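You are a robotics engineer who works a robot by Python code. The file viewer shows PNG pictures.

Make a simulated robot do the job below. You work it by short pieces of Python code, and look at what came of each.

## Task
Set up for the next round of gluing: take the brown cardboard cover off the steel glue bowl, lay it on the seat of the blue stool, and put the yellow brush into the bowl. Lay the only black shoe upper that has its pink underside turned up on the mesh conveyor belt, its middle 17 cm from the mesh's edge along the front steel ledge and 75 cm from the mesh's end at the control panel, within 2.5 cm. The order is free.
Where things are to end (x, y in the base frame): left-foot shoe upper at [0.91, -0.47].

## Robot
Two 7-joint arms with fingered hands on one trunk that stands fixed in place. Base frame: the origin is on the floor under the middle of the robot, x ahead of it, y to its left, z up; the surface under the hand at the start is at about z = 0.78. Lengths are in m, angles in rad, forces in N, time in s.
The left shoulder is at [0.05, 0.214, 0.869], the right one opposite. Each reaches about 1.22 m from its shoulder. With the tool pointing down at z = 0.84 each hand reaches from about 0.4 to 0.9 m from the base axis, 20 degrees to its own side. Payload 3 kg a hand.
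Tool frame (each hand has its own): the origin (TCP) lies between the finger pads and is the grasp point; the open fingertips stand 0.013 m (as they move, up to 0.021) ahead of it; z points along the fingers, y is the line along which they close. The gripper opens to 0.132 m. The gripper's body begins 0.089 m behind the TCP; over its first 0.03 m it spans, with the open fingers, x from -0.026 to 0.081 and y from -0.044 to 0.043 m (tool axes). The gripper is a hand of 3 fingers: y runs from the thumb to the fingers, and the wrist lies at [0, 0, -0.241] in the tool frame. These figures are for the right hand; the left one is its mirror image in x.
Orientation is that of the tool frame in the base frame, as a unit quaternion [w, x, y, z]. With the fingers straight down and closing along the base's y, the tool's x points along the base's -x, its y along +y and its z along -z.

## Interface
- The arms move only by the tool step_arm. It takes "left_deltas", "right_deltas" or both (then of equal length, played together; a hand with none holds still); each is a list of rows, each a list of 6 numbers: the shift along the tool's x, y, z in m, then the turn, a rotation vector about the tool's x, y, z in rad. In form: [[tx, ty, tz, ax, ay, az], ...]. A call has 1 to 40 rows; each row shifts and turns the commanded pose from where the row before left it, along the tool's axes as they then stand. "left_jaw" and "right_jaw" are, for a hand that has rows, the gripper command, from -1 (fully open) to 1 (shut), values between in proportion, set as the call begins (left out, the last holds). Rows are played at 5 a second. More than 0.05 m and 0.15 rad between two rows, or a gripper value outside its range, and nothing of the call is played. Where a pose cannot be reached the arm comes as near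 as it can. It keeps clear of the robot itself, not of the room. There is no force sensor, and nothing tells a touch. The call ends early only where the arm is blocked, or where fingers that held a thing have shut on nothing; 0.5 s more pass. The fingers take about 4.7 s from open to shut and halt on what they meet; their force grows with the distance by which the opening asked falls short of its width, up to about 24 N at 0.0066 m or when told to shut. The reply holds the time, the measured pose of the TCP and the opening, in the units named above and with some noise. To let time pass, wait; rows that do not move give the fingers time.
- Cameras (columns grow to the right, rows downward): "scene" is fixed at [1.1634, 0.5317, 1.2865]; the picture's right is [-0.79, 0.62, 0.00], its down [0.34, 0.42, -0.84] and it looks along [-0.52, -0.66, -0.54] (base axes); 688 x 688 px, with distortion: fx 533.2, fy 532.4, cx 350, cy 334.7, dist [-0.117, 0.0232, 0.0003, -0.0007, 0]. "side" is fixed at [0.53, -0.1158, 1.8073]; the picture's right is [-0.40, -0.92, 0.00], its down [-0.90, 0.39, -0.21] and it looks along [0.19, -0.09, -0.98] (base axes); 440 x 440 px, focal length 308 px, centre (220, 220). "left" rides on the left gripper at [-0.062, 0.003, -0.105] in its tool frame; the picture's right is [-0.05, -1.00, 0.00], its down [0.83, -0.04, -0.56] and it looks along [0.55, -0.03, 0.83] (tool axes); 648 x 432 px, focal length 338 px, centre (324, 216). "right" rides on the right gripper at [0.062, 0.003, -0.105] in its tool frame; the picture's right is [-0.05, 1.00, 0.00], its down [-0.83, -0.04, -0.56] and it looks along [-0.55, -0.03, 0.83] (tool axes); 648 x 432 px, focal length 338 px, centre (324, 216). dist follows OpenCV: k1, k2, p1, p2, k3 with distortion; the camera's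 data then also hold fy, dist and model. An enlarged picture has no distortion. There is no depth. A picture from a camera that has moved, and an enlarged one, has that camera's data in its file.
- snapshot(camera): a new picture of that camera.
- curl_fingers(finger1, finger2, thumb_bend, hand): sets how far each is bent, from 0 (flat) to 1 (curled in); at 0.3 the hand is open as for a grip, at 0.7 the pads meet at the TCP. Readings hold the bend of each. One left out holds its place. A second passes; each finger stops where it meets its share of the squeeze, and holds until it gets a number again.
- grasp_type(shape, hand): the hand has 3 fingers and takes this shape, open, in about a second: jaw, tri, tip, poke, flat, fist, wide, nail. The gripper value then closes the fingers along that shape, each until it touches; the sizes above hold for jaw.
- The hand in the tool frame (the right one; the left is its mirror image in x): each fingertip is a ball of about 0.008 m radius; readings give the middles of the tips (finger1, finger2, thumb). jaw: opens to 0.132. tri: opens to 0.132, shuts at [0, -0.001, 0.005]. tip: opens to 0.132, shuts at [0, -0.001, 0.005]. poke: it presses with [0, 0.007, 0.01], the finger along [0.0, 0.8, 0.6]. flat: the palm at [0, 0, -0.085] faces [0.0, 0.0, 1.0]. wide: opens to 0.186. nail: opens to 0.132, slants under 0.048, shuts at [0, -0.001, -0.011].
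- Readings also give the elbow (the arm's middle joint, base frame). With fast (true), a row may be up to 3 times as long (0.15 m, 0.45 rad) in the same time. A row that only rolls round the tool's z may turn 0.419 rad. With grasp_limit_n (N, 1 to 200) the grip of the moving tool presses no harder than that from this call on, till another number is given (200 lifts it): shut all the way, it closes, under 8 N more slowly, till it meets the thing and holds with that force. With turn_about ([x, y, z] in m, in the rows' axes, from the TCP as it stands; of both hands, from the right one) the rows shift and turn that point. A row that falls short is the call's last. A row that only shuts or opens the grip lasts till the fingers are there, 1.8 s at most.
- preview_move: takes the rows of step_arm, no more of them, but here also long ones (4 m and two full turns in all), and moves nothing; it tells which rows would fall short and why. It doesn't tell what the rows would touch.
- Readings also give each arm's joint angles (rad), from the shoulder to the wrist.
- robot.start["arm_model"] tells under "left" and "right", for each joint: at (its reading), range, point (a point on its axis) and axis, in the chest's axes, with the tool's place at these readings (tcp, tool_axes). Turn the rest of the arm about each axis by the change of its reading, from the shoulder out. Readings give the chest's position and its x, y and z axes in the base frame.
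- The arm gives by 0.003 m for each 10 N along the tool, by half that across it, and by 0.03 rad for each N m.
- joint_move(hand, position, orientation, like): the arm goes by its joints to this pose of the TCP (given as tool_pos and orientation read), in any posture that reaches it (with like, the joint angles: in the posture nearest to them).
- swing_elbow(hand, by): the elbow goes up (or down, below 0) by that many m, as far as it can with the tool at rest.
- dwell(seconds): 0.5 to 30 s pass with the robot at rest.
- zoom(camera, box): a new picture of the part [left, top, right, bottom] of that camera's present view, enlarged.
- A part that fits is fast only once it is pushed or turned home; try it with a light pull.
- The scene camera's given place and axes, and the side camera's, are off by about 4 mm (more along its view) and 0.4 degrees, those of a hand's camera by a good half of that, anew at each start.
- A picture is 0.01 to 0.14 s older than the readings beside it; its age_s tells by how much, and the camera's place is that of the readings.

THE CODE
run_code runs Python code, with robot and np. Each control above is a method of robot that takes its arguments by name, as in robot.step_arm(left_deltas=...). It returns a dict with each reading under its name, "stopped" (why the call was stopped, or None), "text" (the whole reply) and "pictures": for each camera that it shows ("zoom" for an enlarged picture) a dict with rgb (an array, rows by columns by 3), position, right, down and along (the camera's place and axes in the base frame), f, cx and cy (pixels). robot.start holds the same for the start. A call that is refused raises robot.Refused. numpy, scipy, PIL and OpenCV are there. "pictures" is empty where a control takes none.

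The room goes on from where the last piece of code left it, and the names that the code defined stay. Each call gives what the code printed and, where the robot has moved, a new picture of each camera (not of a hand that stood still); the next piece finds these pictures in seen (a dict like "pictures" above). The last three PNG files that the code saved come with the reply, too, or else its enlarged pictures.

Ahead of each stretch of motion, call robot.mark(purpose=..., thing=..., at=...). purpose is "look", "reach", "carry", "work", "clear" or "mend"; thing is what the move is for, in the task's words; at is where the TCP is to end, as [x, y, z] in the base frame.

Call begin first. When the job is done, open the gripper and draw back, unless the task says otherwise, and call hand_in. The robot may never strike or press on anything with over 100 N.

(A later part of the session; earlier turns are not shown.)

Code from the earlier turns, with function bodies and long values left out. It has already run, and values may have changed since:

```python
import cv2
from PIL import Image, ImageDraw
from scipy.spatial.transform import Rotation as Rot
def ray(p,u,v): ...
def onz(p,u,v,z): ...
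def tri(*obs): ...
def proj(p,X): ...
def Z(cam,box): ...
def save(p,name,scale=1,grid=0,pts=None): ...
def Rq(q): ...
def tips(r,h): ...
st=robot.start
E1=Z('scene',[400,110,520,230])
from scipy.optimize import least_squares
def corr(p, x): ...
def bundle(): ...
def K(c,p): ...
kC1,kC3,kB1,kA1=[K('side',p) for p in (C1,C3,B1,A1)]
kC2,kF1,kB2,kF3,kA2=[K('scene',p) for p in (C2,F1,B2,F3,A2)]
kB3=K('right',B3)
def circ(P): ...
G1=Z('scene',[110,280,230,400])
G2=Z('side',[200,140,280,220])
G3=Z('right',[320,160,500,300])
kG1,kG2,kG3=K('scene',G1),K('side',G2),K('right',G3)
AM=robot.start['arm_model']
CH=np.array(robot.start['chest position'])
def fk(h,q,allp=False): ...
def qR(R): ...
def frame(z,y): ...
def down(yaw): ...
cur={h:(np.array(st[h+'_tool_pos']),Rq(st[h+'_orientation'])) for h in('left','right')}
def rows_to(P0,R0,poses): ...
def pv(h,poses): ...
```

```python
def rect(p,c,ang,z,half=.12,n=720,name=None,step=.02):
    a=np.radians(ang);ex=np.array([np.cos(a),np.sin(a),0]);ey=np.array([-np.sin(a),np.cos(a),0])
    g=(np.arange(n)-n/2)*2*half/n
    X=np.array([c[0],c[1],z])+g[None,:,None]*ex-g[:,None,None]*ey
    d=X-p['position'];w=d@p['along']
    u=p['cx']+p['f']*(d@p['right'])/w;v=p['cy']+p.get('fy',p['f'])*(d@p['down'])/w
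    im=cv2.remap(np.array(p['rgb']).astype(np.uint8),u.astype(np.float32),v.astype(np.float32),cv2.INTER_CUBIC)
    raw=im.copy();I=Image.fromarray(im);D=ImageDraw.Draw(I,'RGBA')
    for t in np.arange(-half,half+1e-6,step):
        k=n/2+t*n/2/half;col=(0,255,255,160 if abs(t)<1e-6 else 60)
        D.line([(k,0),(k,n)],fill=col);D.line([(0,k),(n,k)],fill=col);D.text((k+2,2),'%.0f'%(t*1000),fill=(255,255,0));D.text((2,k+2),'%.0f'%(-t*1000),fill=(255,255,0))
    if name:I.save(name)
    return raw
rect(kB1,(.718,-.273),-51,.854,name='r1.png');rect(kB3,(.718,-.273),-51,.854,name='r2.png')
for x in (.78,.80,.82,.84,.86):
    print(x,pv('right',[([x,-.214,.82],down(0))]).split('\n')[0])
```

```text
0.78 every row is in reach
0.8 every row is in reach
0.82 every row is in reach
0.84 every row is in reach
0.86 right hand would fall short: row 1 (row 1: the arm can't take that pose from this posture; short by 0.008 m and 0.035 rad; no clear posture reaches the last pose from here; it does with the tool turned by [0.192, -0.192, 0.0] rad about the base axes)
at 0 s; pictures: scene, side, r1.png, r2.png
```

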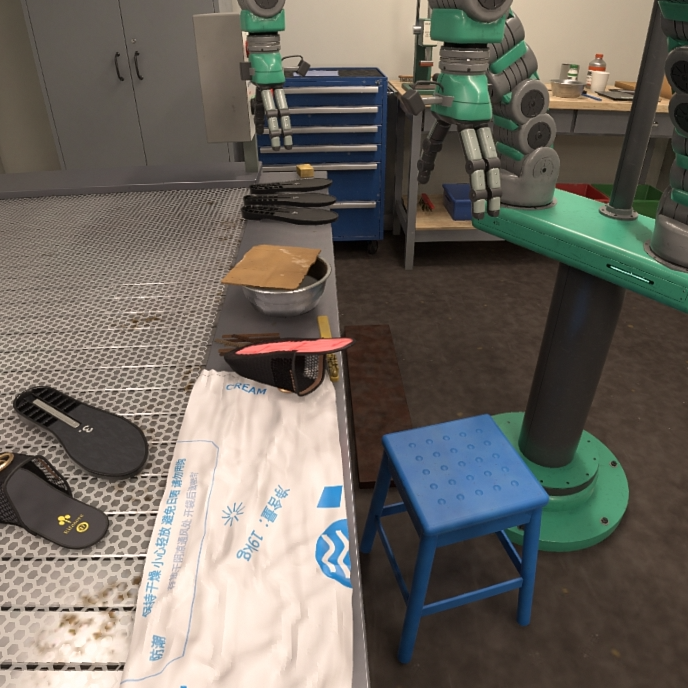

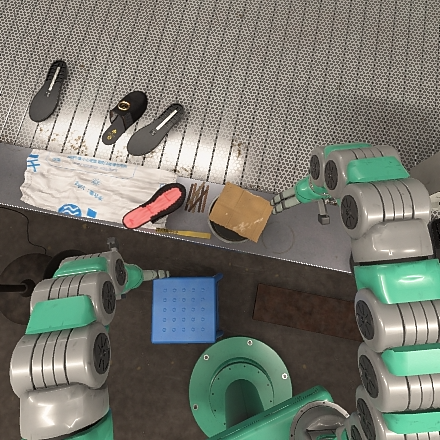

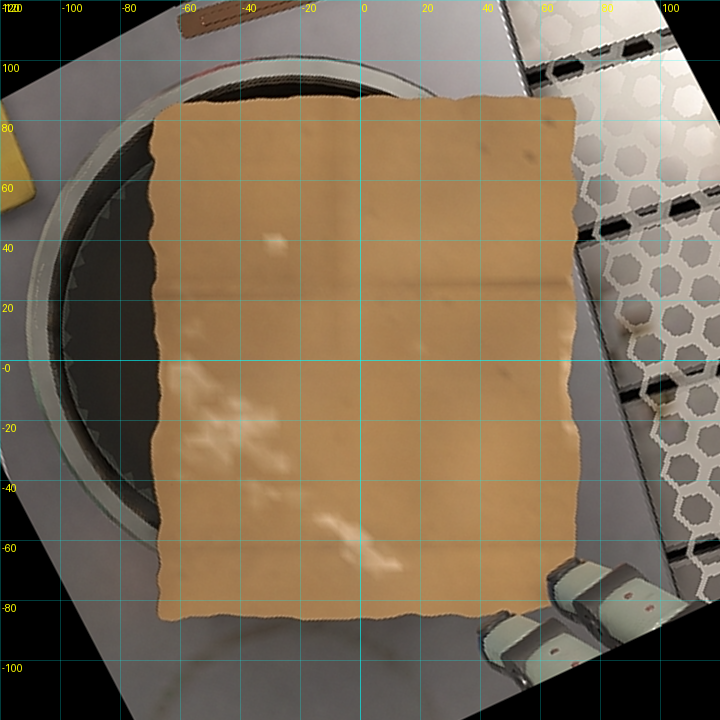

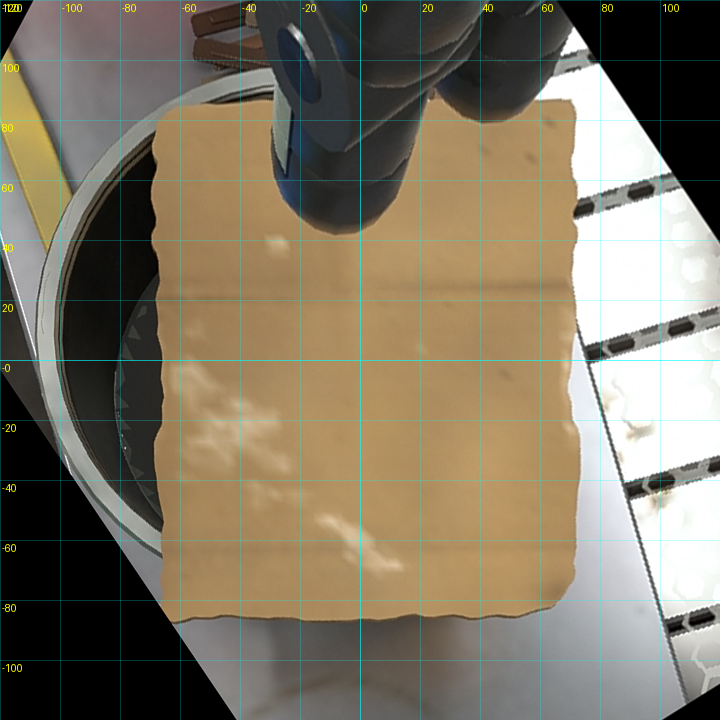

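```python
def onplane(p,u,v,P,n):
    o,d=ray(p,u,v);return o+d*((P-o)@n)/(d@n)
PL,RL=cur['left'];kE1=K('scene',E1)
for (u,v,x) in [(388,333,-.0235),(404,494,-.0225),(150,214,-.012),(114,331,-.011),(432,592,-.012),(132,402,0),(365,105,-.012),(250,75,0)]:
    print(RL.T@(onplane(kE1,u,v,PL+RL[:,0]*x,RL[:,0])-PL))
from scipy.optimize import minimize
def ik(h,P,R,q0,w=.002):
    m=AM[h];lo,hi=np.array(m['range']).T;sc=np.linalg.norm(m['axis'],axis=1)
    def f(q):
        p,r=fk(h,q);return np.r_[p-P,.3*Rot.from_matrix(R.T@r).as_rotvec(),w*(q-q0)*sc,.004*q[2]]
    s=least_squares(f,np.clip(q0,lo+1e-4,hi-1e-4),bounds=(lo,hi));return s.x,np.linalg.norm(s.fun[:3]),np.linalg.norm(s.fun[3:6])/.3
q=np.array(AM['right']['at'])
print(fk('left',AM['left']['at'],True)[2])
for P,R in [([.719,-.274,.90],down(10)),([.719,-.274,.853],down(-50.5)),([.5,-.05,.9],down(-30)),([.506,.06,.7],down(-22.5)),([.506,.06,.475],down(-22.5)),([.725,-.103,.79],down(-29.5))]:
    q,e,er=ik('right',np.array(P),R,q);print(q,round(e,4),round(er,4));print(fk('right',q,True)[2][[1,3,4,5]].ravel())
```

```text
[-0.0235  0.0627 -0.0509]
[-0.0225  0.0739 -0.0186]
[-0.012  -0.0555 -0.0498]
[-0.011  -0.0705 -0.0172]
[-0.012   0.0747  0.005 ]
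[ 0.     -0.0769  0.0043]
[-0.012   0.0293 -0.0907]
[ 0.     -0.0346 -0.085 ]
[[0.0508 0.2141 0.8694]
 [0.0896 0.2027 1.0998]
 [0.165  0.1823 1.2296]
 [0.3909 0.1283 1.4048]
 [0.4641 0.1086 1.4057]
 [0.6277 0.0647 1.3036]
 [0.6278 0.0647 1.2436]]
[ 0.1396  0.3068 -0.0345  0.1947  0.0421  0.4804 -0.2648] 0.0 0.0001
[ 0.0948 -0.2197  1.0985  0.4936 -0.2536  1.2776  0.5684 -0.2604  1.2678  0.7189 -0.274   1.1414]
[ 0.1035  0.3309 -0.0071  0.1974  0.0079  0.4531  0.788 ] 0.0 0.0001
[ 0.095  -0.2181  1.0985  0.5055 -0.2539  1.2486  0.5793 -0.2609  1.2327  0.7189 -0.2739  1.0944]
[-0.2996  0.2094 -0.0407  0.4262  0.0911  0.2697  0.808 ] 0.0 0.0001
[ 0.0933 -0.2004  1.0985  0.402  -0.0786  1.385   0.4546 -0.0632  1.3326  0.4999 -0.05    1.1414]
[-0.4755  0.3701 -0.0546  0.3472  0.0811  0.2139  0.9009] 0.0 0.0
[ 0.0903 -0.1931  1.0985  0.4534  0.0308  1.1986  0.4931  0.0529  1.1378  0.5059  0.06    0.9414]
[-0.5069  0.5449 -0.0221  0.2099 -0.0045  0.2224  0.9472] 0.0 0.0
[ 0.0897 -0.1919  1.0985  0.4492  0.025   0.9719  0.4891  0.0496  0.9124  0.5059  0.06    0.7164]
[-0.1865  0.3762  0.0216  0.1699 -0.019   0.4443  0.6668] 0.0 0.0001
[ 0.0945 -0.2052  1.0985  0.5171 -0.1347  1.1913  0.5899 -0.1236  1.1734  0.7249 -0.103   1.0314]
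at 0 s; pictures: none, as the robot has not moved
```

```python
from scipy.spatial.transform import Slerp
def dense(poses,blend=.5,n=40):
    # polyline with rounded corners (quadratic Bezier), positions and rotations
    def mix(a,b,t): return (a[0]+(b[0]-a[0])*t,a[1]@Rot.from_rotvec(t*Rot.from_matrix(a[1].T@b[1]).as_rotvec()).as_matrix())
    poses=[(np.array(P,float),R) for P,R in poses];out=[poses[0]];last=poses[0]
    for i in range(1,len(poses)-1):
        a=mix(poses[i],poses[i-1],blend);b=mix(poses[i],poses[i+1],blend)
        out+=[mix(last,a,t) for t in np.linspace(0,1,n)[1:]]
        out+=[mix(mix(a,poses[i],t),mix(poses[i],b,t),t) for t in np.linspace(0,1,n)[1:]];last=b
    out+=[mix(last,poses[-1],t) for t in np.linspace(0,1,n)[1:]]
    return out,mix
def plan(h,wps,v=.04,w=.135,a0=.25,a1=.25,blend=.5):
    d,mix=dense([cur[h]]+list(wps),blend)
    ds=[max(np.linalg.norm(b[0]-a[0])/v,Rot.from_matrix(a[1].T@b[1]).magnitude()/w)+1e-9 for a,b in zip(d,d[1:])]
    S=np.r_[0,np.cumsum(ds)];N=1
    while True:
        sp=np.array([min(1,a0*(i+1),a1*(N-i)) for i in range(N)])
        if sp.sum()>=S[-1]:break
        N+=1
    out=[]
    for s_ in np.cumsum(sp)/sp.sum()*S[-1]:
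        i=min(np.searchsorted(S,s_,'right')-1,len(d)-2);out.append(mix(d[i],d[i+1],(s_-S[i])/(S[i+1]-S[i])))
    return out
def show(r,h='right'):
    P=np.array(r[h+'_tool_pos']);R=Rq(r[h+'_orientation'])
    print('t',r['time_s'],'stopped',r['stopped'],h,P,'err',P-cur[h][0],Rot.from_matrix(R@cur[h][1].T).as_rotvec(),'w',r[h+'_gripper_width'],'tips',r[h+'_fingertips'],'bend',r[h+'_bend'],'q',r[h+'_joint angles'])
def play(right=None,left=None,**kw):
    global last
    a={}
    n=max(len(x) for x in(right,left) if x)
    for h,p in(('right',right),('left',left)):
        if p:
            p=list(p)+[p[-1]]*(n-len(p));a[h+'_deltas']=rows_to(*cur[h],p)
    r=robot.step_arm(**a,**kw);last=r
    for h,p in(('right',right),('left',left)):
        if p:
            cur[h]=p[-1];show(r,h)
            if r['stopped']: cur[h]=(np.array(r[h+'_tool_pos']),Rq(r[h+'_orientation']))
    if r['stopped']:print(r['text'])
    return r
CC=np.array([.718,-.273,0])+.0018*np.array([np.cos(np.radians(-51)),np.sin(np.radians(-51)),0])+.0005*np.array([.777,.629,0])
pr=plan('right',[(CC+[0,0,.97],down(-40)),(CC+[0,0,.885],down(-50.5))])
pl=plan('left',[([.623,.38,1.0623],down(76+30.5))],v=.025)
print(len(pr),len(pl),pv('right',pr),pv('left',pl))
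robot.mark(purpose='reach',thing='brown cardboard cover',at=[float(CC[0]),float(CC[1]),.852])
r=robot.grasp_type(shape='wide',hand='right');show(r)
r=play(pr,pl,right_jaw=-.68)
```

```text
20 16 every row is in reach
right fingertips at the last pose, as now bent (base frame): [[0.775, -0.323, 0.879], [0.757, -0.339, 0.879], [0.672, -0.216, 0.88]] every row is in reach
left fingertips at the last pose, as now bent (base frame): [[0.613, 0.454, 1.057], [0.59, 0.448, 1.057], [0.644, 0.308, 1.058]]
t 0.9 stopped None right [ 0.6385 -0.3916  1.06  ] err [-0.0001  0.      0.    ] [0. 0. 0.] w 0.1856 tips [[0.011, 0.1022, -0.0124], [-0.0115, 0.1016, -0.0119], [0.0008, -0.1007, -0.0151]] bend [0.02, 0.02, 0.0] q [0.349, 0.199, -0.038, 0.23, 0.063, 0.539, -1.63]
t 5.4 stopped None right [ 0.7188 -0.2731  0.8838] err [-0.0007  0.001  -0.0012] [-0.0044  0.0005 -0.0042] w 0.154 tips [[0.0122, 0.0864, -0.0024], [-0.0121, 0.0861, -0.0016], [-0.0006, -0.0873, -0.003]] bend [0.19, 0.19, 0.11] q [0.307, 0.279, -0.171, 0.248, 0.23, 0.429, 0.77]
t 5.4 stopped None left [0.6228 0.3796 1.0619] err [-0.0002 -0.0004 -0.0004] [ 0.      0.     -0.0031] w 0.132 tips [[-0.0123, 0.074, 0.0054], [0.0118, 0.0738, 0.0052], [-0.0004, -0.075, 0.0036]] bend [0.3, 0.3, 0.3] q [0.098, 0.18, 0.126, 0.248, -0.215, 0.534, 1.618]
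at 5 s; pictures: scene, right, left, side
```

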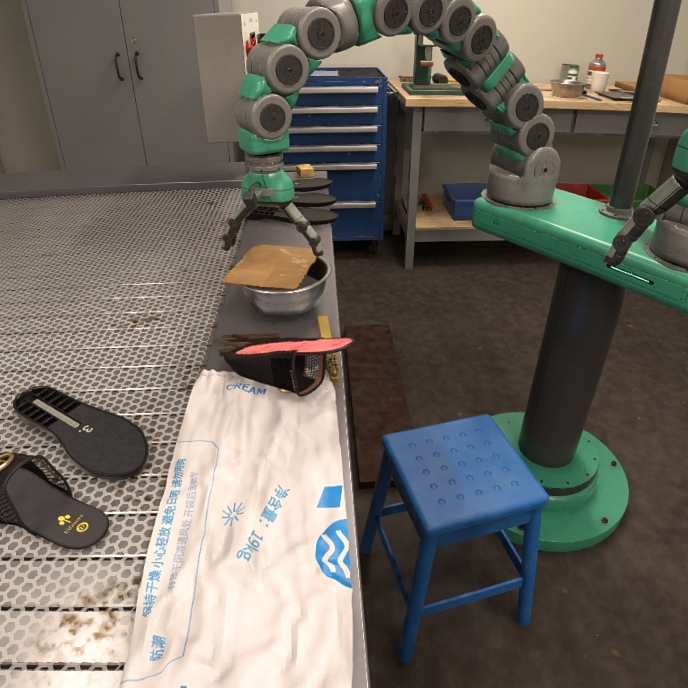

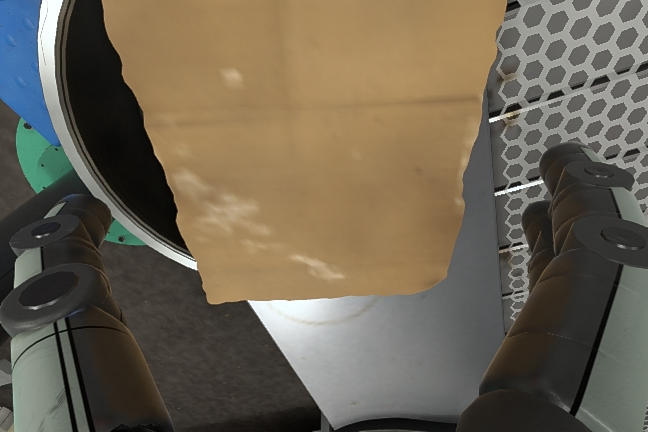

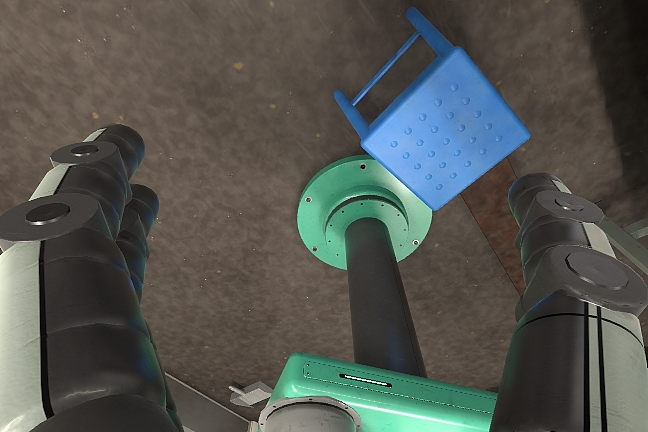

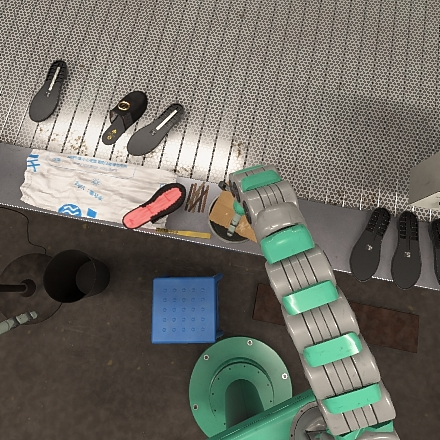

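```python
H1=K('right',seen['right']);rawH1=seen['right']
rect(H1,CC[:2],-50.5,.854,name='r1.png')
print(tri((H1,231,77),(kB1,147,242),(kB2,372,305),(kB3,401,235)))
H2=K('scene',Z('scene',[210,170,350,310]));save(H2,'h2.png',pts=tips(last,'right'));print(tips(last,'right'))
```

```text
(array([ 0.7305, -0.226 ,  0.8545]), [0.0019, 0.0004, 0.0004, 0.0012])
[[ 0.7829 -0.3323  0.8864]
 [ 0.7639 -0.3474  0.8857]
 [ 0.6631 -0.2059  0.8865]]
at 5 s; pictures: r1.png, h2.png
```

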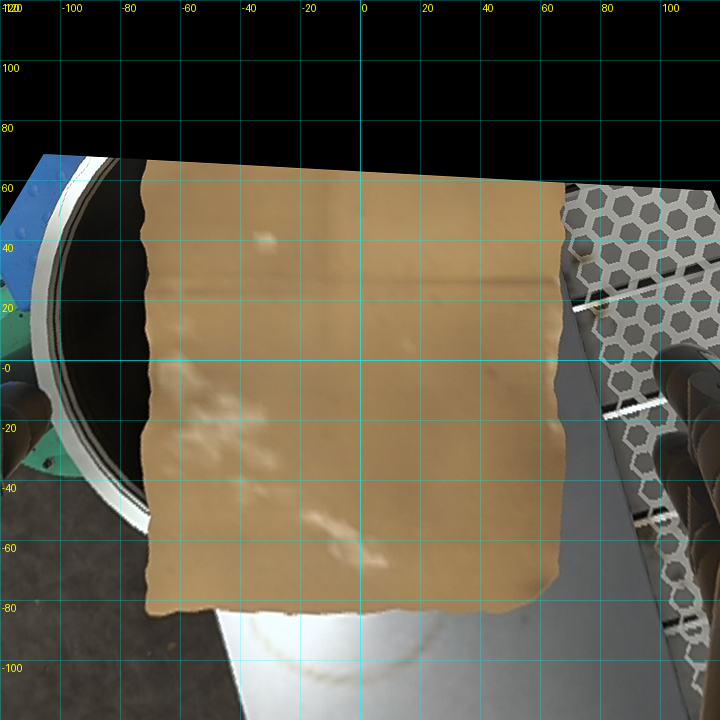

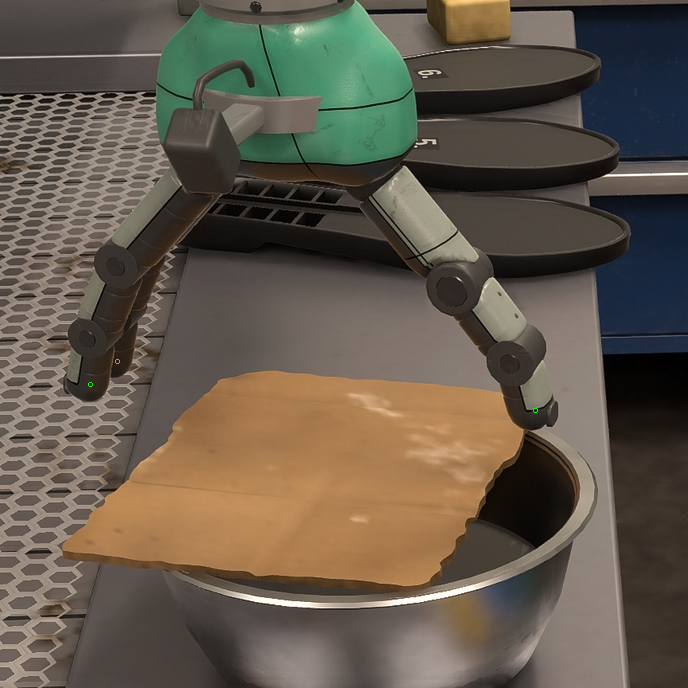

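```python
G=CC+np.array([-.0003,.0004,.8535])
r=play(plan('right',[(G,down(-50.5))],v=.015,a0=.4,a1=.3),right_jaw=-.63)
r=play([cur['right']],right_jaw=1,grasp_limit_n=5)
print(r['text'])
H2=K('scene',Z('scene',[210,180,350,320]));save(H2,'h2.png',pts=tips(last,'right'))
```

```text
t 6.8 stopped None right [ 0.718  -0.2735  0.8521] err [-0.0012  0.0002 -0.0014] [-0.0038 -0.0014 -0.0023] w 0.1535 tips [[0.0123, 0.0839, -0.0016], [-0.0124, 0.084, -0.001], [0.0005, -0.0851, -0.002]] bend [0.21, 0.21, 0.15] q [0.302, 0.29, -0.173, 0.26, 0.23, 0.403, 0.768]
t 8.0 stopped None right [ 0.7178 -0.2736  0.8524] err [-0.0014  0.0001 -0.0011] [-0.0038 -0.0014 -0.0042] w 0.1395 tips [[0.012, 0.0762, 0.0037], [-0.0121, 0.0768, 0.0029], [-0.0006, -0.0808, 0.0014]] bend [0.28, 0.28, 0.27] q [0.302, 0.29, -0.173, 0.26, 0.23, 0.403, 0.768]
time_s: 8.0
left_tool_pos: [0.6228, 0.3796, 1.0619]
left_orientation: [0.0, -0.142, 0.99, 0.0]
left_gripper_width: 0.132
left_shape: jaw
left_bend: [0.3, 0.3, 0.3]
left_fingertips: [[-0.0123, 0.074, 0.0054], [0.0118, 0.0738, 0.0052], [-0.0004, -0.075, 0.0036]]
left_joint angles: [0.098, 0.18, 0.126, 0.248, -0.215, 0.534, 1.62]
left_elbow: [0.3859, 0.3243, 1.3979]
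right_tool_pos: [0.7178, -0.2736, 0.8524]
right_orientation: [0.002, 0.942, 0.336, 0.0]
right_gripper_width: 0.1395
right_shape: wide
right_bend: [0.28, 0.28, 0.27]
right_fingertips: [[0.012, 0.0762, 0.0037], [-0.0121, 0.0768, 0.0029], [-0.0006, -0.0808, 0.0014]]
right_joint angles: [0.302, 0.29, -0.173, 0.26, 0.23, 0.403, 0.768]
right_elbow: [0.5052, -0.2472, 1.2658]
right joints allow a turn about the tool's z of: [2.094, -3.665]
chest position: [0.0008, 0.0003, 0.9544]
chest axes: [[1.0, 0.0, 0.0], [0.0, 1.0, 0.0], [0.0, 0.0, 1.0]]
at 8 s; pictures: scene, right, side, h2.png
```

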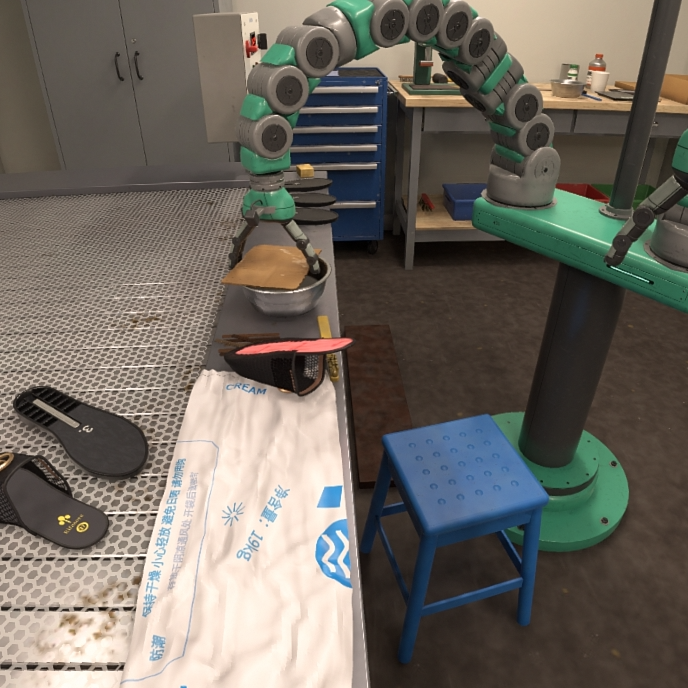

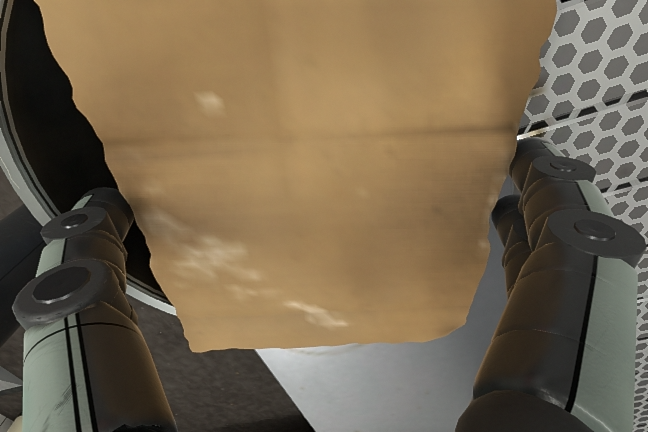

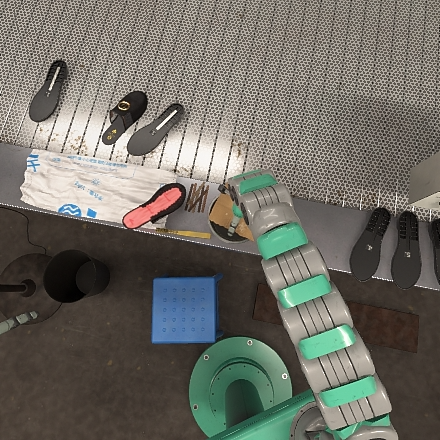

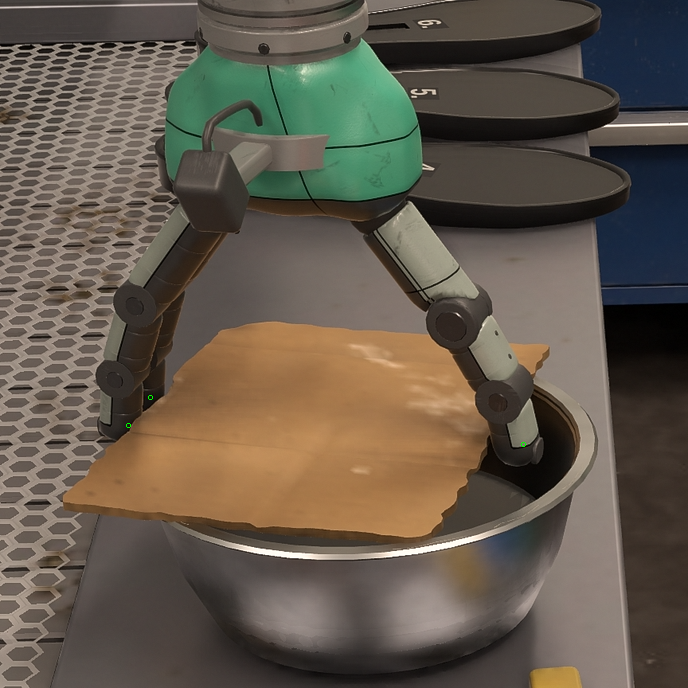

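```python
robot.mark(purpose='carry',thing='brown cardboard cover',at=[.506,.061,.474])
r=play(plan('right',[(G+[0,0,.03],down(-50.5)),(G+[-.012,.008,.05],down(-50.5))],v=.015,a0=.25,a1=.4))
H2=Z('scene',[210,160,350,320])
```

```text
t 9.7 stopped None right [ 0.7058 -0.2657  0.9032] err [-0.0014 -0.     -0.0003] [ 0.0005  0.0044 -0.0042] w 0.1384 tips [[0.012, 0.0762, 0.0037], [-0.0121, 0.0767, 0.0042], [-0.0006, -0.0808, 0.0014]] bend [0.28, 0.28, 0.28] q [0.288, 0.264, -0.164, 0.258, 0.239, 0.433, 0.768]
at 10 s; pictures: scene, right, side, 049_zoom.png
```

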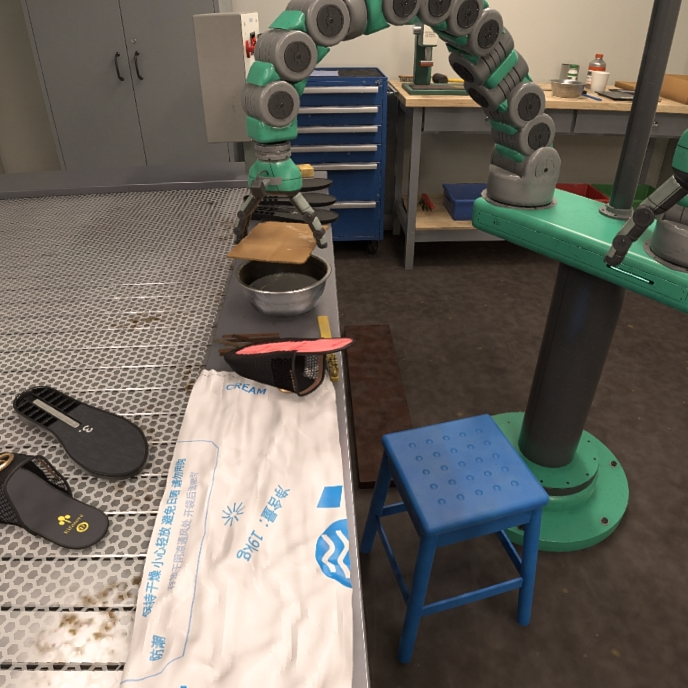

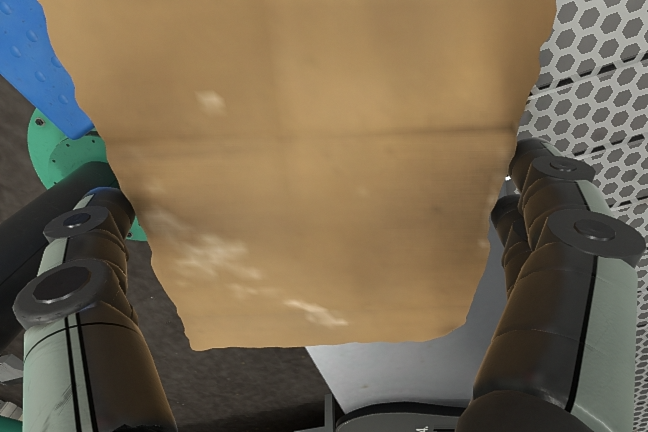

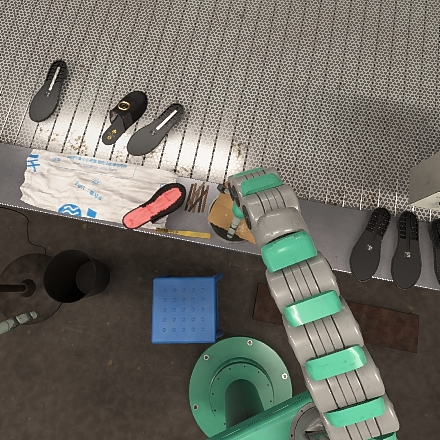

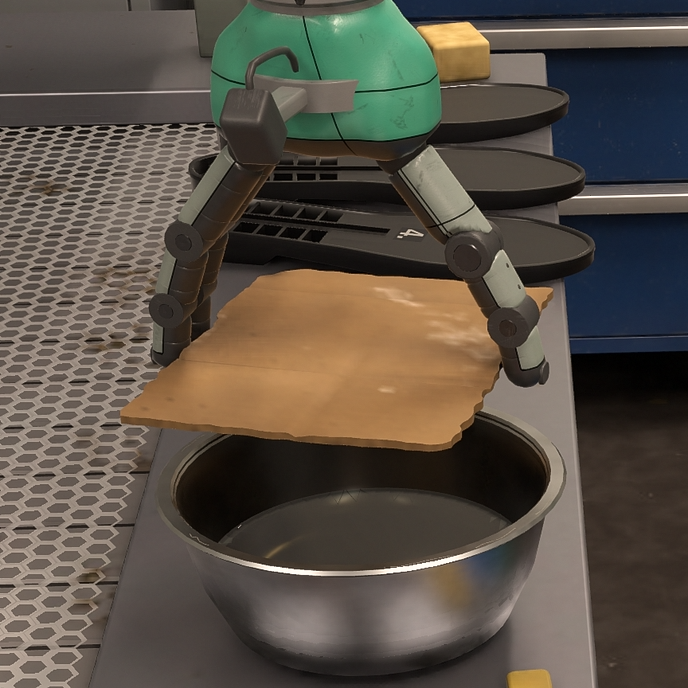

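```python
ST=np.array([.506,.061,0])
p=plan('right',[([.52,0.0,.925],down(-30)),(ST+[0,0,.62],down(-22.5)),(ST+[0,0,.476],down(-22.5))],v=.038,a0=.2,a1=.13)
t=pv('right',p);print(len(p),t)
if t.startswith('every'):
    r=play(p)
    H2=Z('scene',[375,370,555,550])
```

```text
25 every row is in reach
right fingertips at the last pose, as now bent (base frame): [[0.581, 0.044, 0.471], [0.572, 0.021, 0.471], [0.432, 0.092, 0.474]]
t 15.2 stopped None right [0.5042 0.0591 0.476 ] err [-0.0018 -0.0019  0.    ] [ 0.0006  0.0028 -0.0087] w 0.1384 tips [[0.012, 0.0762, 0.0037], [-0.0121, 0.0767, 0.0042], [-0.0006, -0.0808, 0.0014]] bend [0.28, 0.28, 0.28] q [-0.297, 0.442, -0.253, 0.394, 0.529, 0.08, 0.674]
at 15 s; pictures: scene, right, side, 053_zoom.png
```

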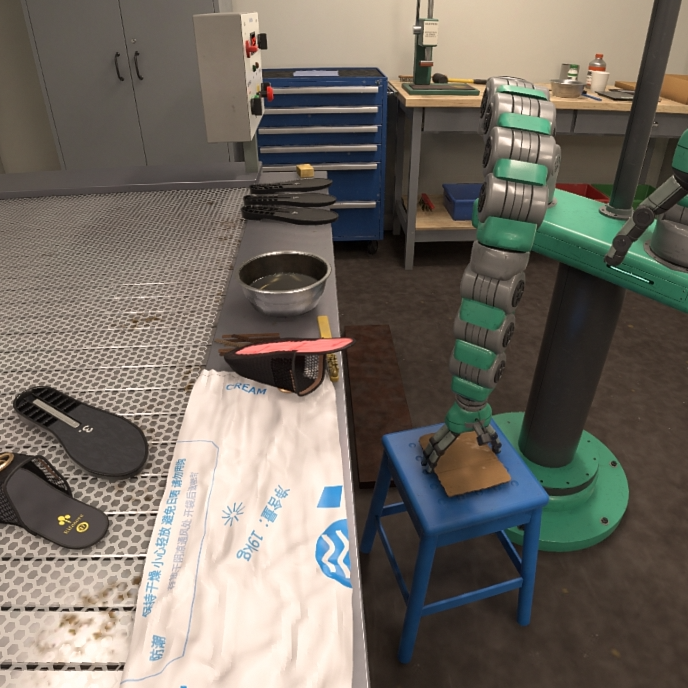

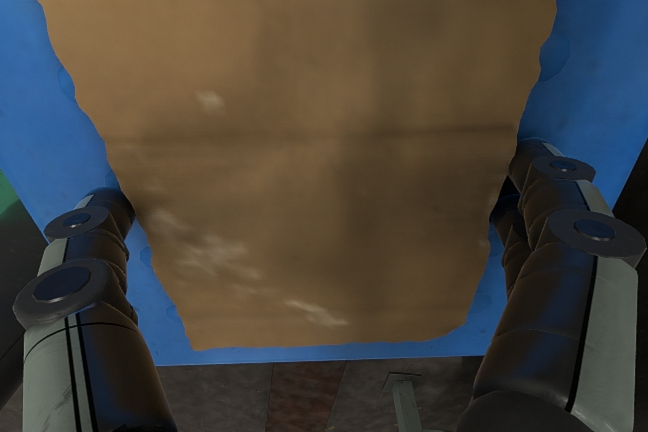

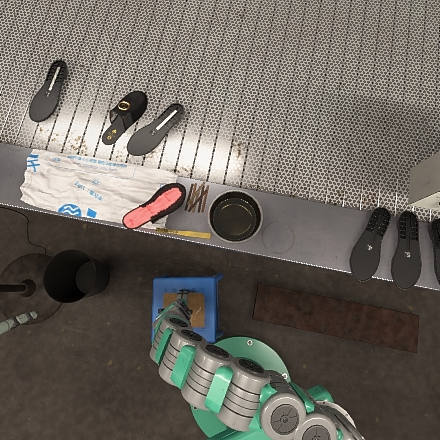

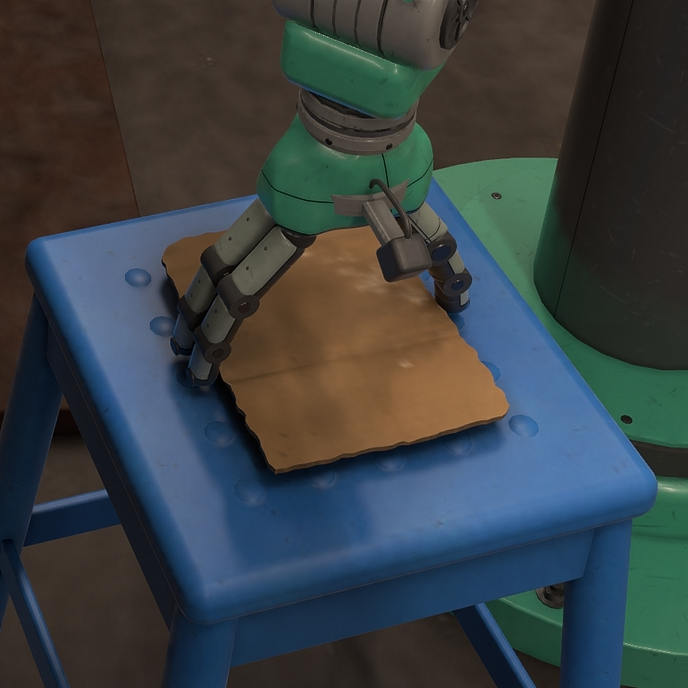

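```python
r=play([(ST+[0,0,.473],down(-22.5))])
robot.mark(purpose='clear',thing='brown cardboard cover',at=[.506,.061,.473])
r=play([cur['right']],right_jaw=-.72)
I1=K('side',Z('side',[198,178,272,252]));I2=K('scene',Z('scene',[228,230,348,350]));I3=Z('scene',[375,370,555,550])
```

```text
t 15.9 stopped None right [0.5062 0.0609 0.4724] err [ 0.0002 -0.0001 -0.0006] [ 0.0017  0.0011 -0.0087] w 0.1384 tips [[0.012, 0.0762, 0.0037], [-0.0121, 0.0767, 0.0042], [-0.0006, -0.0808, 0.0014]] bend [0.28, 0.28, 0.28] q [-0.286, 0.447, -0.26, 0.391, 0.518, 0.08, 0.689]
t 17.2 stopped None right [0.5061 0.061  0.4723] err [ 0.0001  0.     -0.0007] [ 0.0006  0.0028 -0.0015] w 0.1599 tips [[0.012, 0.0891, -0.003], [-0.0128, 0.0876, -0.003], [0.0001, -0.0895, -0.0055]] bend [0.17, 0.17, 0.07] q [-0.286, 0.447, -0.26, 0.391, 0.517, 0.08, 0.684]
at 17 s; pictures: scene, right, side, 057_zoom.png, 058_zoom.png, 059_zoom.png
```

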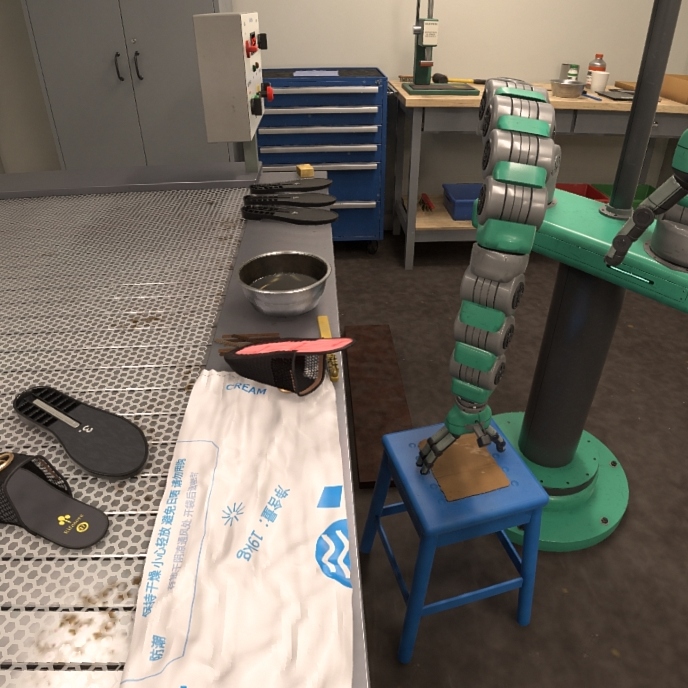

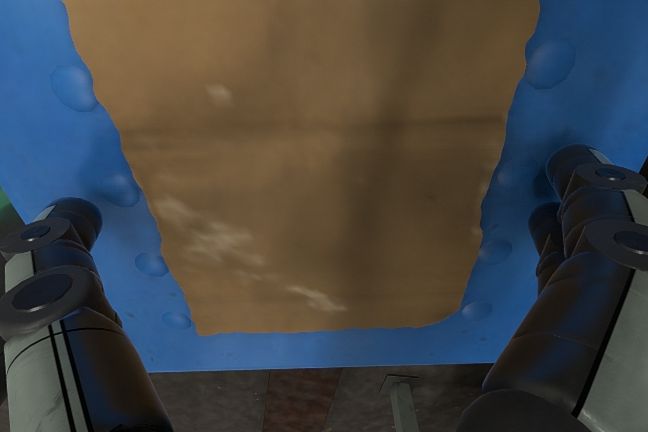

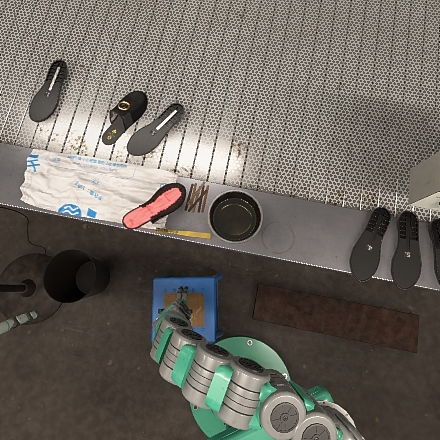

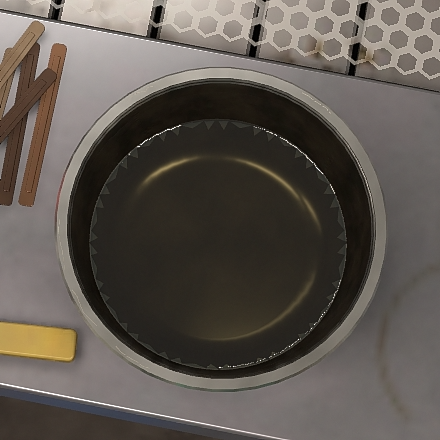

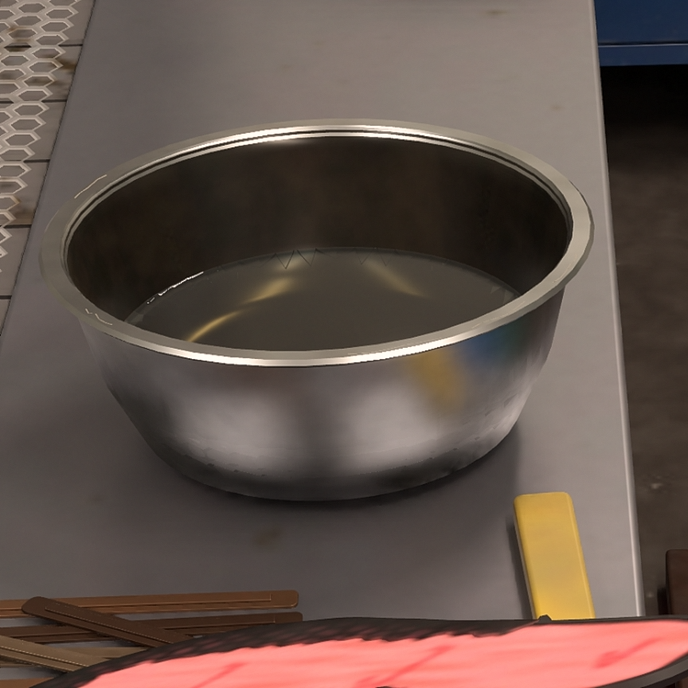

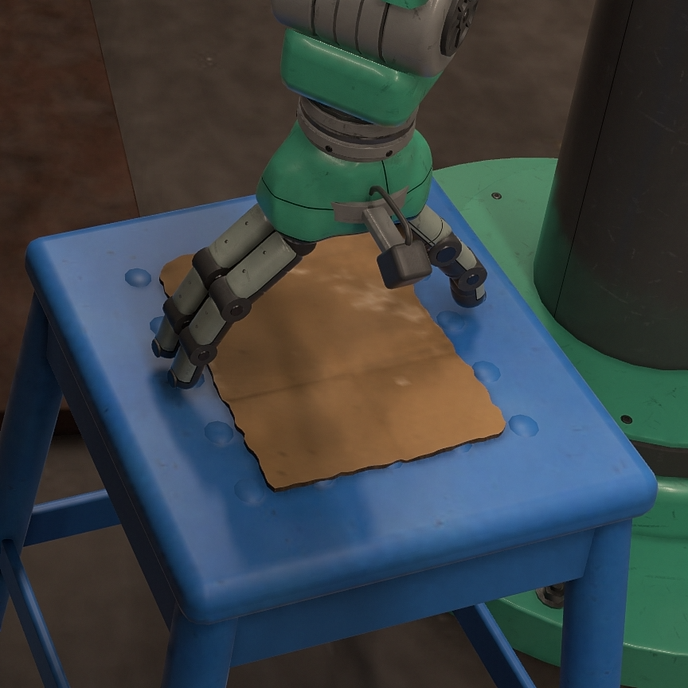

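```python
print('rim',circ([onz(I1,u,v,.85) for u,v in[(55,228),(220,67),(386,228),(220,393)]]),'inner',circ([onz(I1,u,v,.85) for u,v in[(67,228),(220,79),(374,228),(220,380)]]))
for z in(.80,.805,.81,.815):
    c,rr=circ([onz(I1,u,v,z) for u,v in[(90,244),(218,119),(346,244),(218,369)]])
    print(z,c,rr,[round(np.linalg.norm(onz(I2,u,v,z)[:2]-c),4) for u,v in[(330,247),(150,300),(510,288)]])
print('bottom',circ([onz(I1,u,v,.784) for u,v in[(145,182),(205,157),(280,177),(318,230),(300,295),(240,338)]]))
BE=np.array([.6965,-.1542,0]);BD=np.array([np.cos(np.radians(60.5)),np.sin(np.radians(60.5)),0])
BG=BE+.058*BD
robot.mark(purpose='reach',thing='yellow brush',at=[float(BG[0]),float(BG[1]),.794])
p=plan('right',[(ST+[0,0,.65],down(-23)),([.55,.02,.90],down(-26)),(BG+[0,0,.89],down(-29.5)),(BG+[0,0,.822],down(-29.5))],v=.045,a0=.25,a1=.2)
t=pv('right',p);print(len(p),t)
print([(round(P[0]*.8237-P[1]*.567,3),round(P[2],3)) for P,R in p])
if t.startswith('every'):
    r=play(p,right_jaw=.61,grasp_limit_n=10)
```

```text
rim (array([ 0.7141, -0.2487]), np.float64(0.08975442292993654)) inner (array([ 0.7141, -0.2487]), np.float64(0.08306009975319605))
0.8 [ 0.7162 -0.2508] 0.07251870939026411 [np.float64(0.0913), np.float64(0.0825), np.float64(0.0834)]
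0.805 [ 0.7152 -0.2501] 0.07216039818018864 [np.float64(0.0812), np.float64(0.0762), np.float64(0.0765)]
0.81 [ 0.7143 -0.2494] 0.07180208697010719 [np.float64(0.071), np.float64(0.0708), np.float64(0.0703)]
0.815 [ 0.7134 -0.2488] 0.07144377576002549 [np.float64(0.0609), np.float64(0.0664), np.float64(0.0651)]
bottom (array([ 0.7169, -0.2527]), np.float64(0.05528312767903334))
19 every row is in reach
right fingertips at the last pose, as now bent (base frame): [[0.807, -0.137, 0.824], [0.795, -0.158, 0.824], [0.646, -0.059, 0.827]]
[(np.float64(0.382), np.float64(0.484)), (np.float64(0.382), np.float64(0.505)), (np.float64(0.382), np.float64(0.537)), (np.float64(0.383), np.float64(0.58)), (np.float64(0.385), np.float64(0.622)), (np.float64(0.39), np.float64(0.665)), (np.float64(0.397), np.float64(0.707)), (np.float64(0.406), np.float64(0.749)), (np.float64(0.416), np.float64(0.79)), (np.float64(0.432), np.float64(0.829)), (np.float64(0.457), np.float64(0.864)), (np.float64(0.493), np.float64(0.887)), (np.float64(0.534), np.float64(0.895)), (np.float64(0.577), np.float64(0.893)), (np.float64(0.619), np.float64(0.886)), (np.float64(0.649), np.float64(0.871)), (np.float64(0.656), np.float64(0.848)), (np.float64(0.656), np.float64(0.831)), (np.float64(0.656), np.float64(0.822))]
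t 21.3 stopped None right [ 0.7249 -0.1045  0.8226] err [-0.0002 -0.0008  0.0006] [0.    0.    0.003] w 0.036 tips [[0.0125, 0.0261, 0.0057], [-0.0125, 0.0261, 0.0051], [0.0005, -0.0272, 0.0038]] bend [0.59, 0.59, 0.59] q [0.103, 0.314, -0.209, 0.244, 0.26, 0.398, 0.656]
at 21 s; pictures: scene, right, side
```

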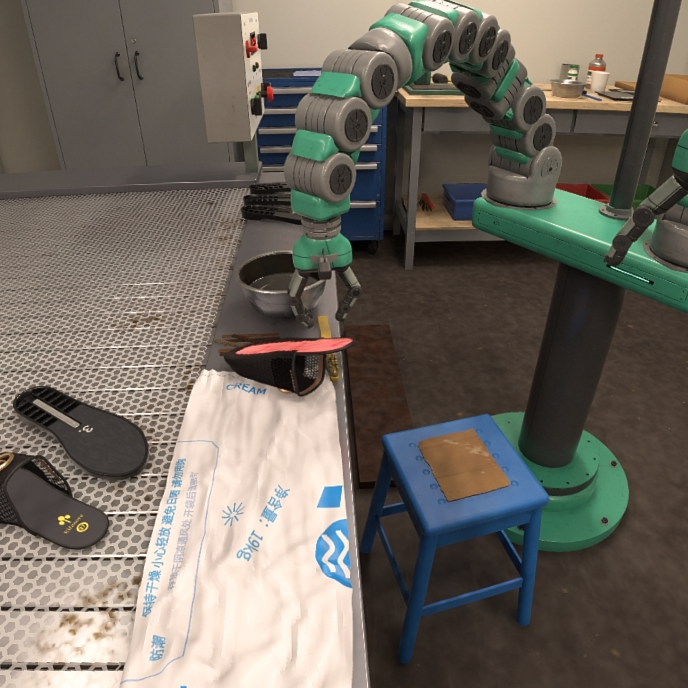

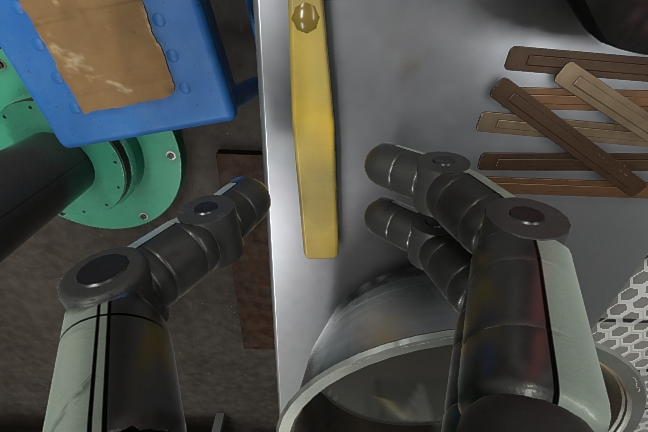

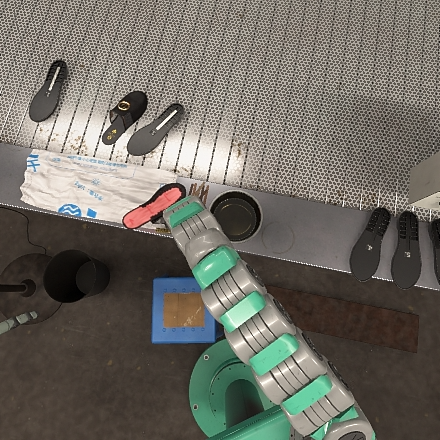

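```python
J1=K('right',seen['right']);rawJ1=seen['right']
rect(J1,BG[:2],-29.5,.788,half=.08,step=.01,name='r1.png')
print('drop',tri((J1,306,17),(kC1,181,203)),'end',tri((J1,338,256),(kB1,59,349),(kB2,567,532)),tri((J1,305,257),(kB1,57,378),(kB2,618,529)))
print('sticks',tri((J1,491,83),(kC1,253,72)),tri((J1,507,57),(kC1,236,66)),tri((J1,477,121),(kC1,283,83)),tri((J1,478,161),(kC1,319,78)))
J2=K('scene',Z('scene',[265,250,385,370]));save(J2,'h2.png',pts=tips(last,'right'))
```

```text
drop (array([ 0.7514, -0.0541,  0.796 ]), [0.0006, 0.0006]) end (array([ 0.7034, -0.1571,  0.7891]), [0.001, 0.0007, 0.0002]) (array([ 0.6876, -0.149 ,  0.7882]), [0.0014, 0.0006, 0.0008])
sticks (array([ 0.8058, -0.1172,  0.7771]), [0.002, 0.002]) (array([ 0.8134, -0.11  ,  0.7779]), [0.0012, 0.0012]) (array([ 0.7942, -0.1298,  0.7781]), [0.0011, 0.0011]) (array([ 0.7884, -0.1489,  0.7791]), [0.0014, 0.0014])
at 21 s; pictures: r1.png, h2.png
```

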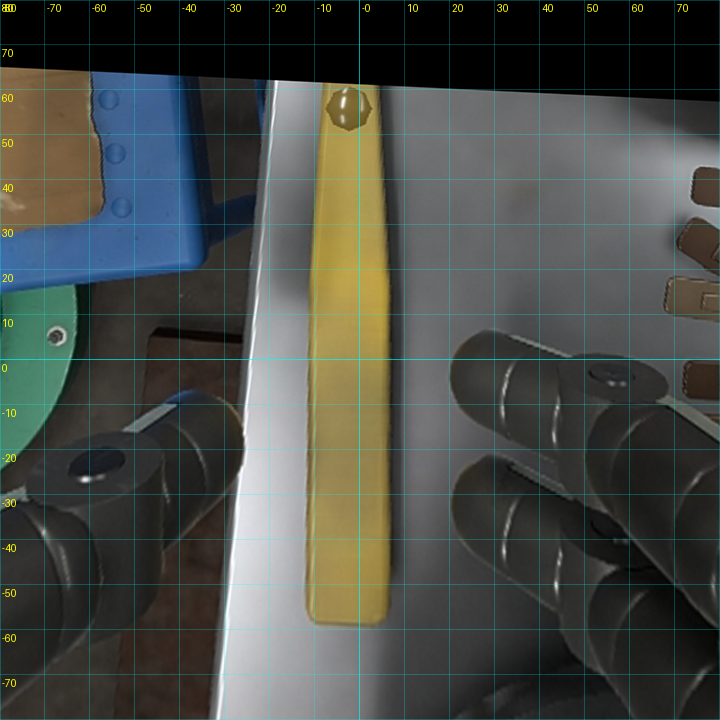

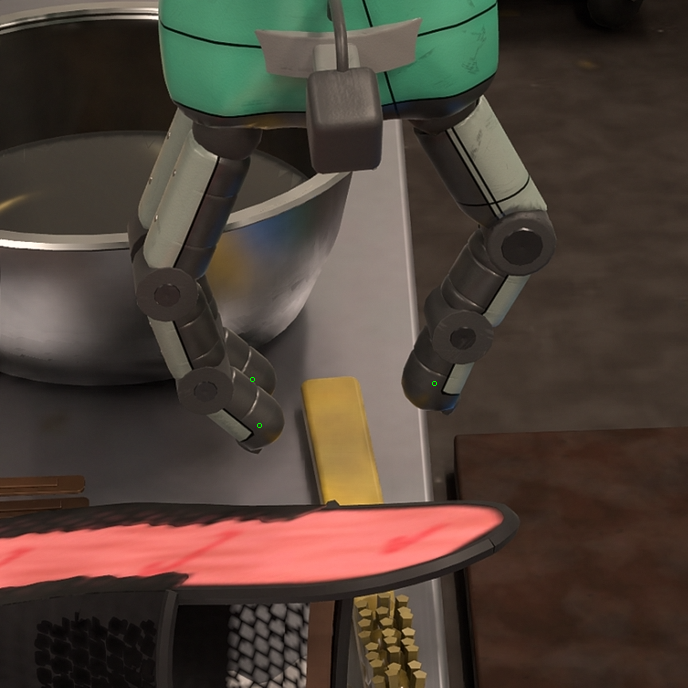

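```python
BG2=BG+np.array([-.0003,.0005,0])
r=play(plan('right',[(BG2+[0,0,.7938],down(-29.9))],v=.012,a0=.4,a1=.25),right_jaw=.66)
r=play([cur['right']],right_jaw=1,grasp_limit_n=7)
J2=K('scene',Z('scene',[265,260,385,380]));save(J2,'h2.png',pts=tips(last,'right'));print(tips(last,'right'))
```

```text
t 22.8 stopped None right [ 0.7261 -0.1026  0.7943] err [0.0013 0.0006 0.0005] [ 0.0003 -0.0045  0.001 ] w 0.0307 tips [[0.012, 0.0242, 0.0057], [-0.012, 0.0237, 0.0046], [-0.0005, -0.0247, 0.0046]] bend [0.6, 0.61, 0.61] q [0.101, 0.323, -0.213, 0.251, 0.258, 0.377, 0.665]
t 24.7 stopped None right [ 0.7256 -0.1027  0.7941] err [0.0008 0.0005 0.0003] [-0.0017 -0.001  -0.0017] w 0.0158 tips [[0.0125, 0.0075, 0.0047], [-0.0122, 0.0079, 0.0047], [0.0005, -0.0228, 0.0046]] bend [0.7, 0.7, 0.61] q [0.101, 0.323, -0.211, 0.253, 0.26, 0.377, 0.665]
[[ 0.7383 -0.0956  0.7894]
 [ 0.7263 -0.1172  0.7894]
 [ 0.7061 -0.0909  0.7895]]
at 25 s; pictures: scene, right, side, h2.png
```

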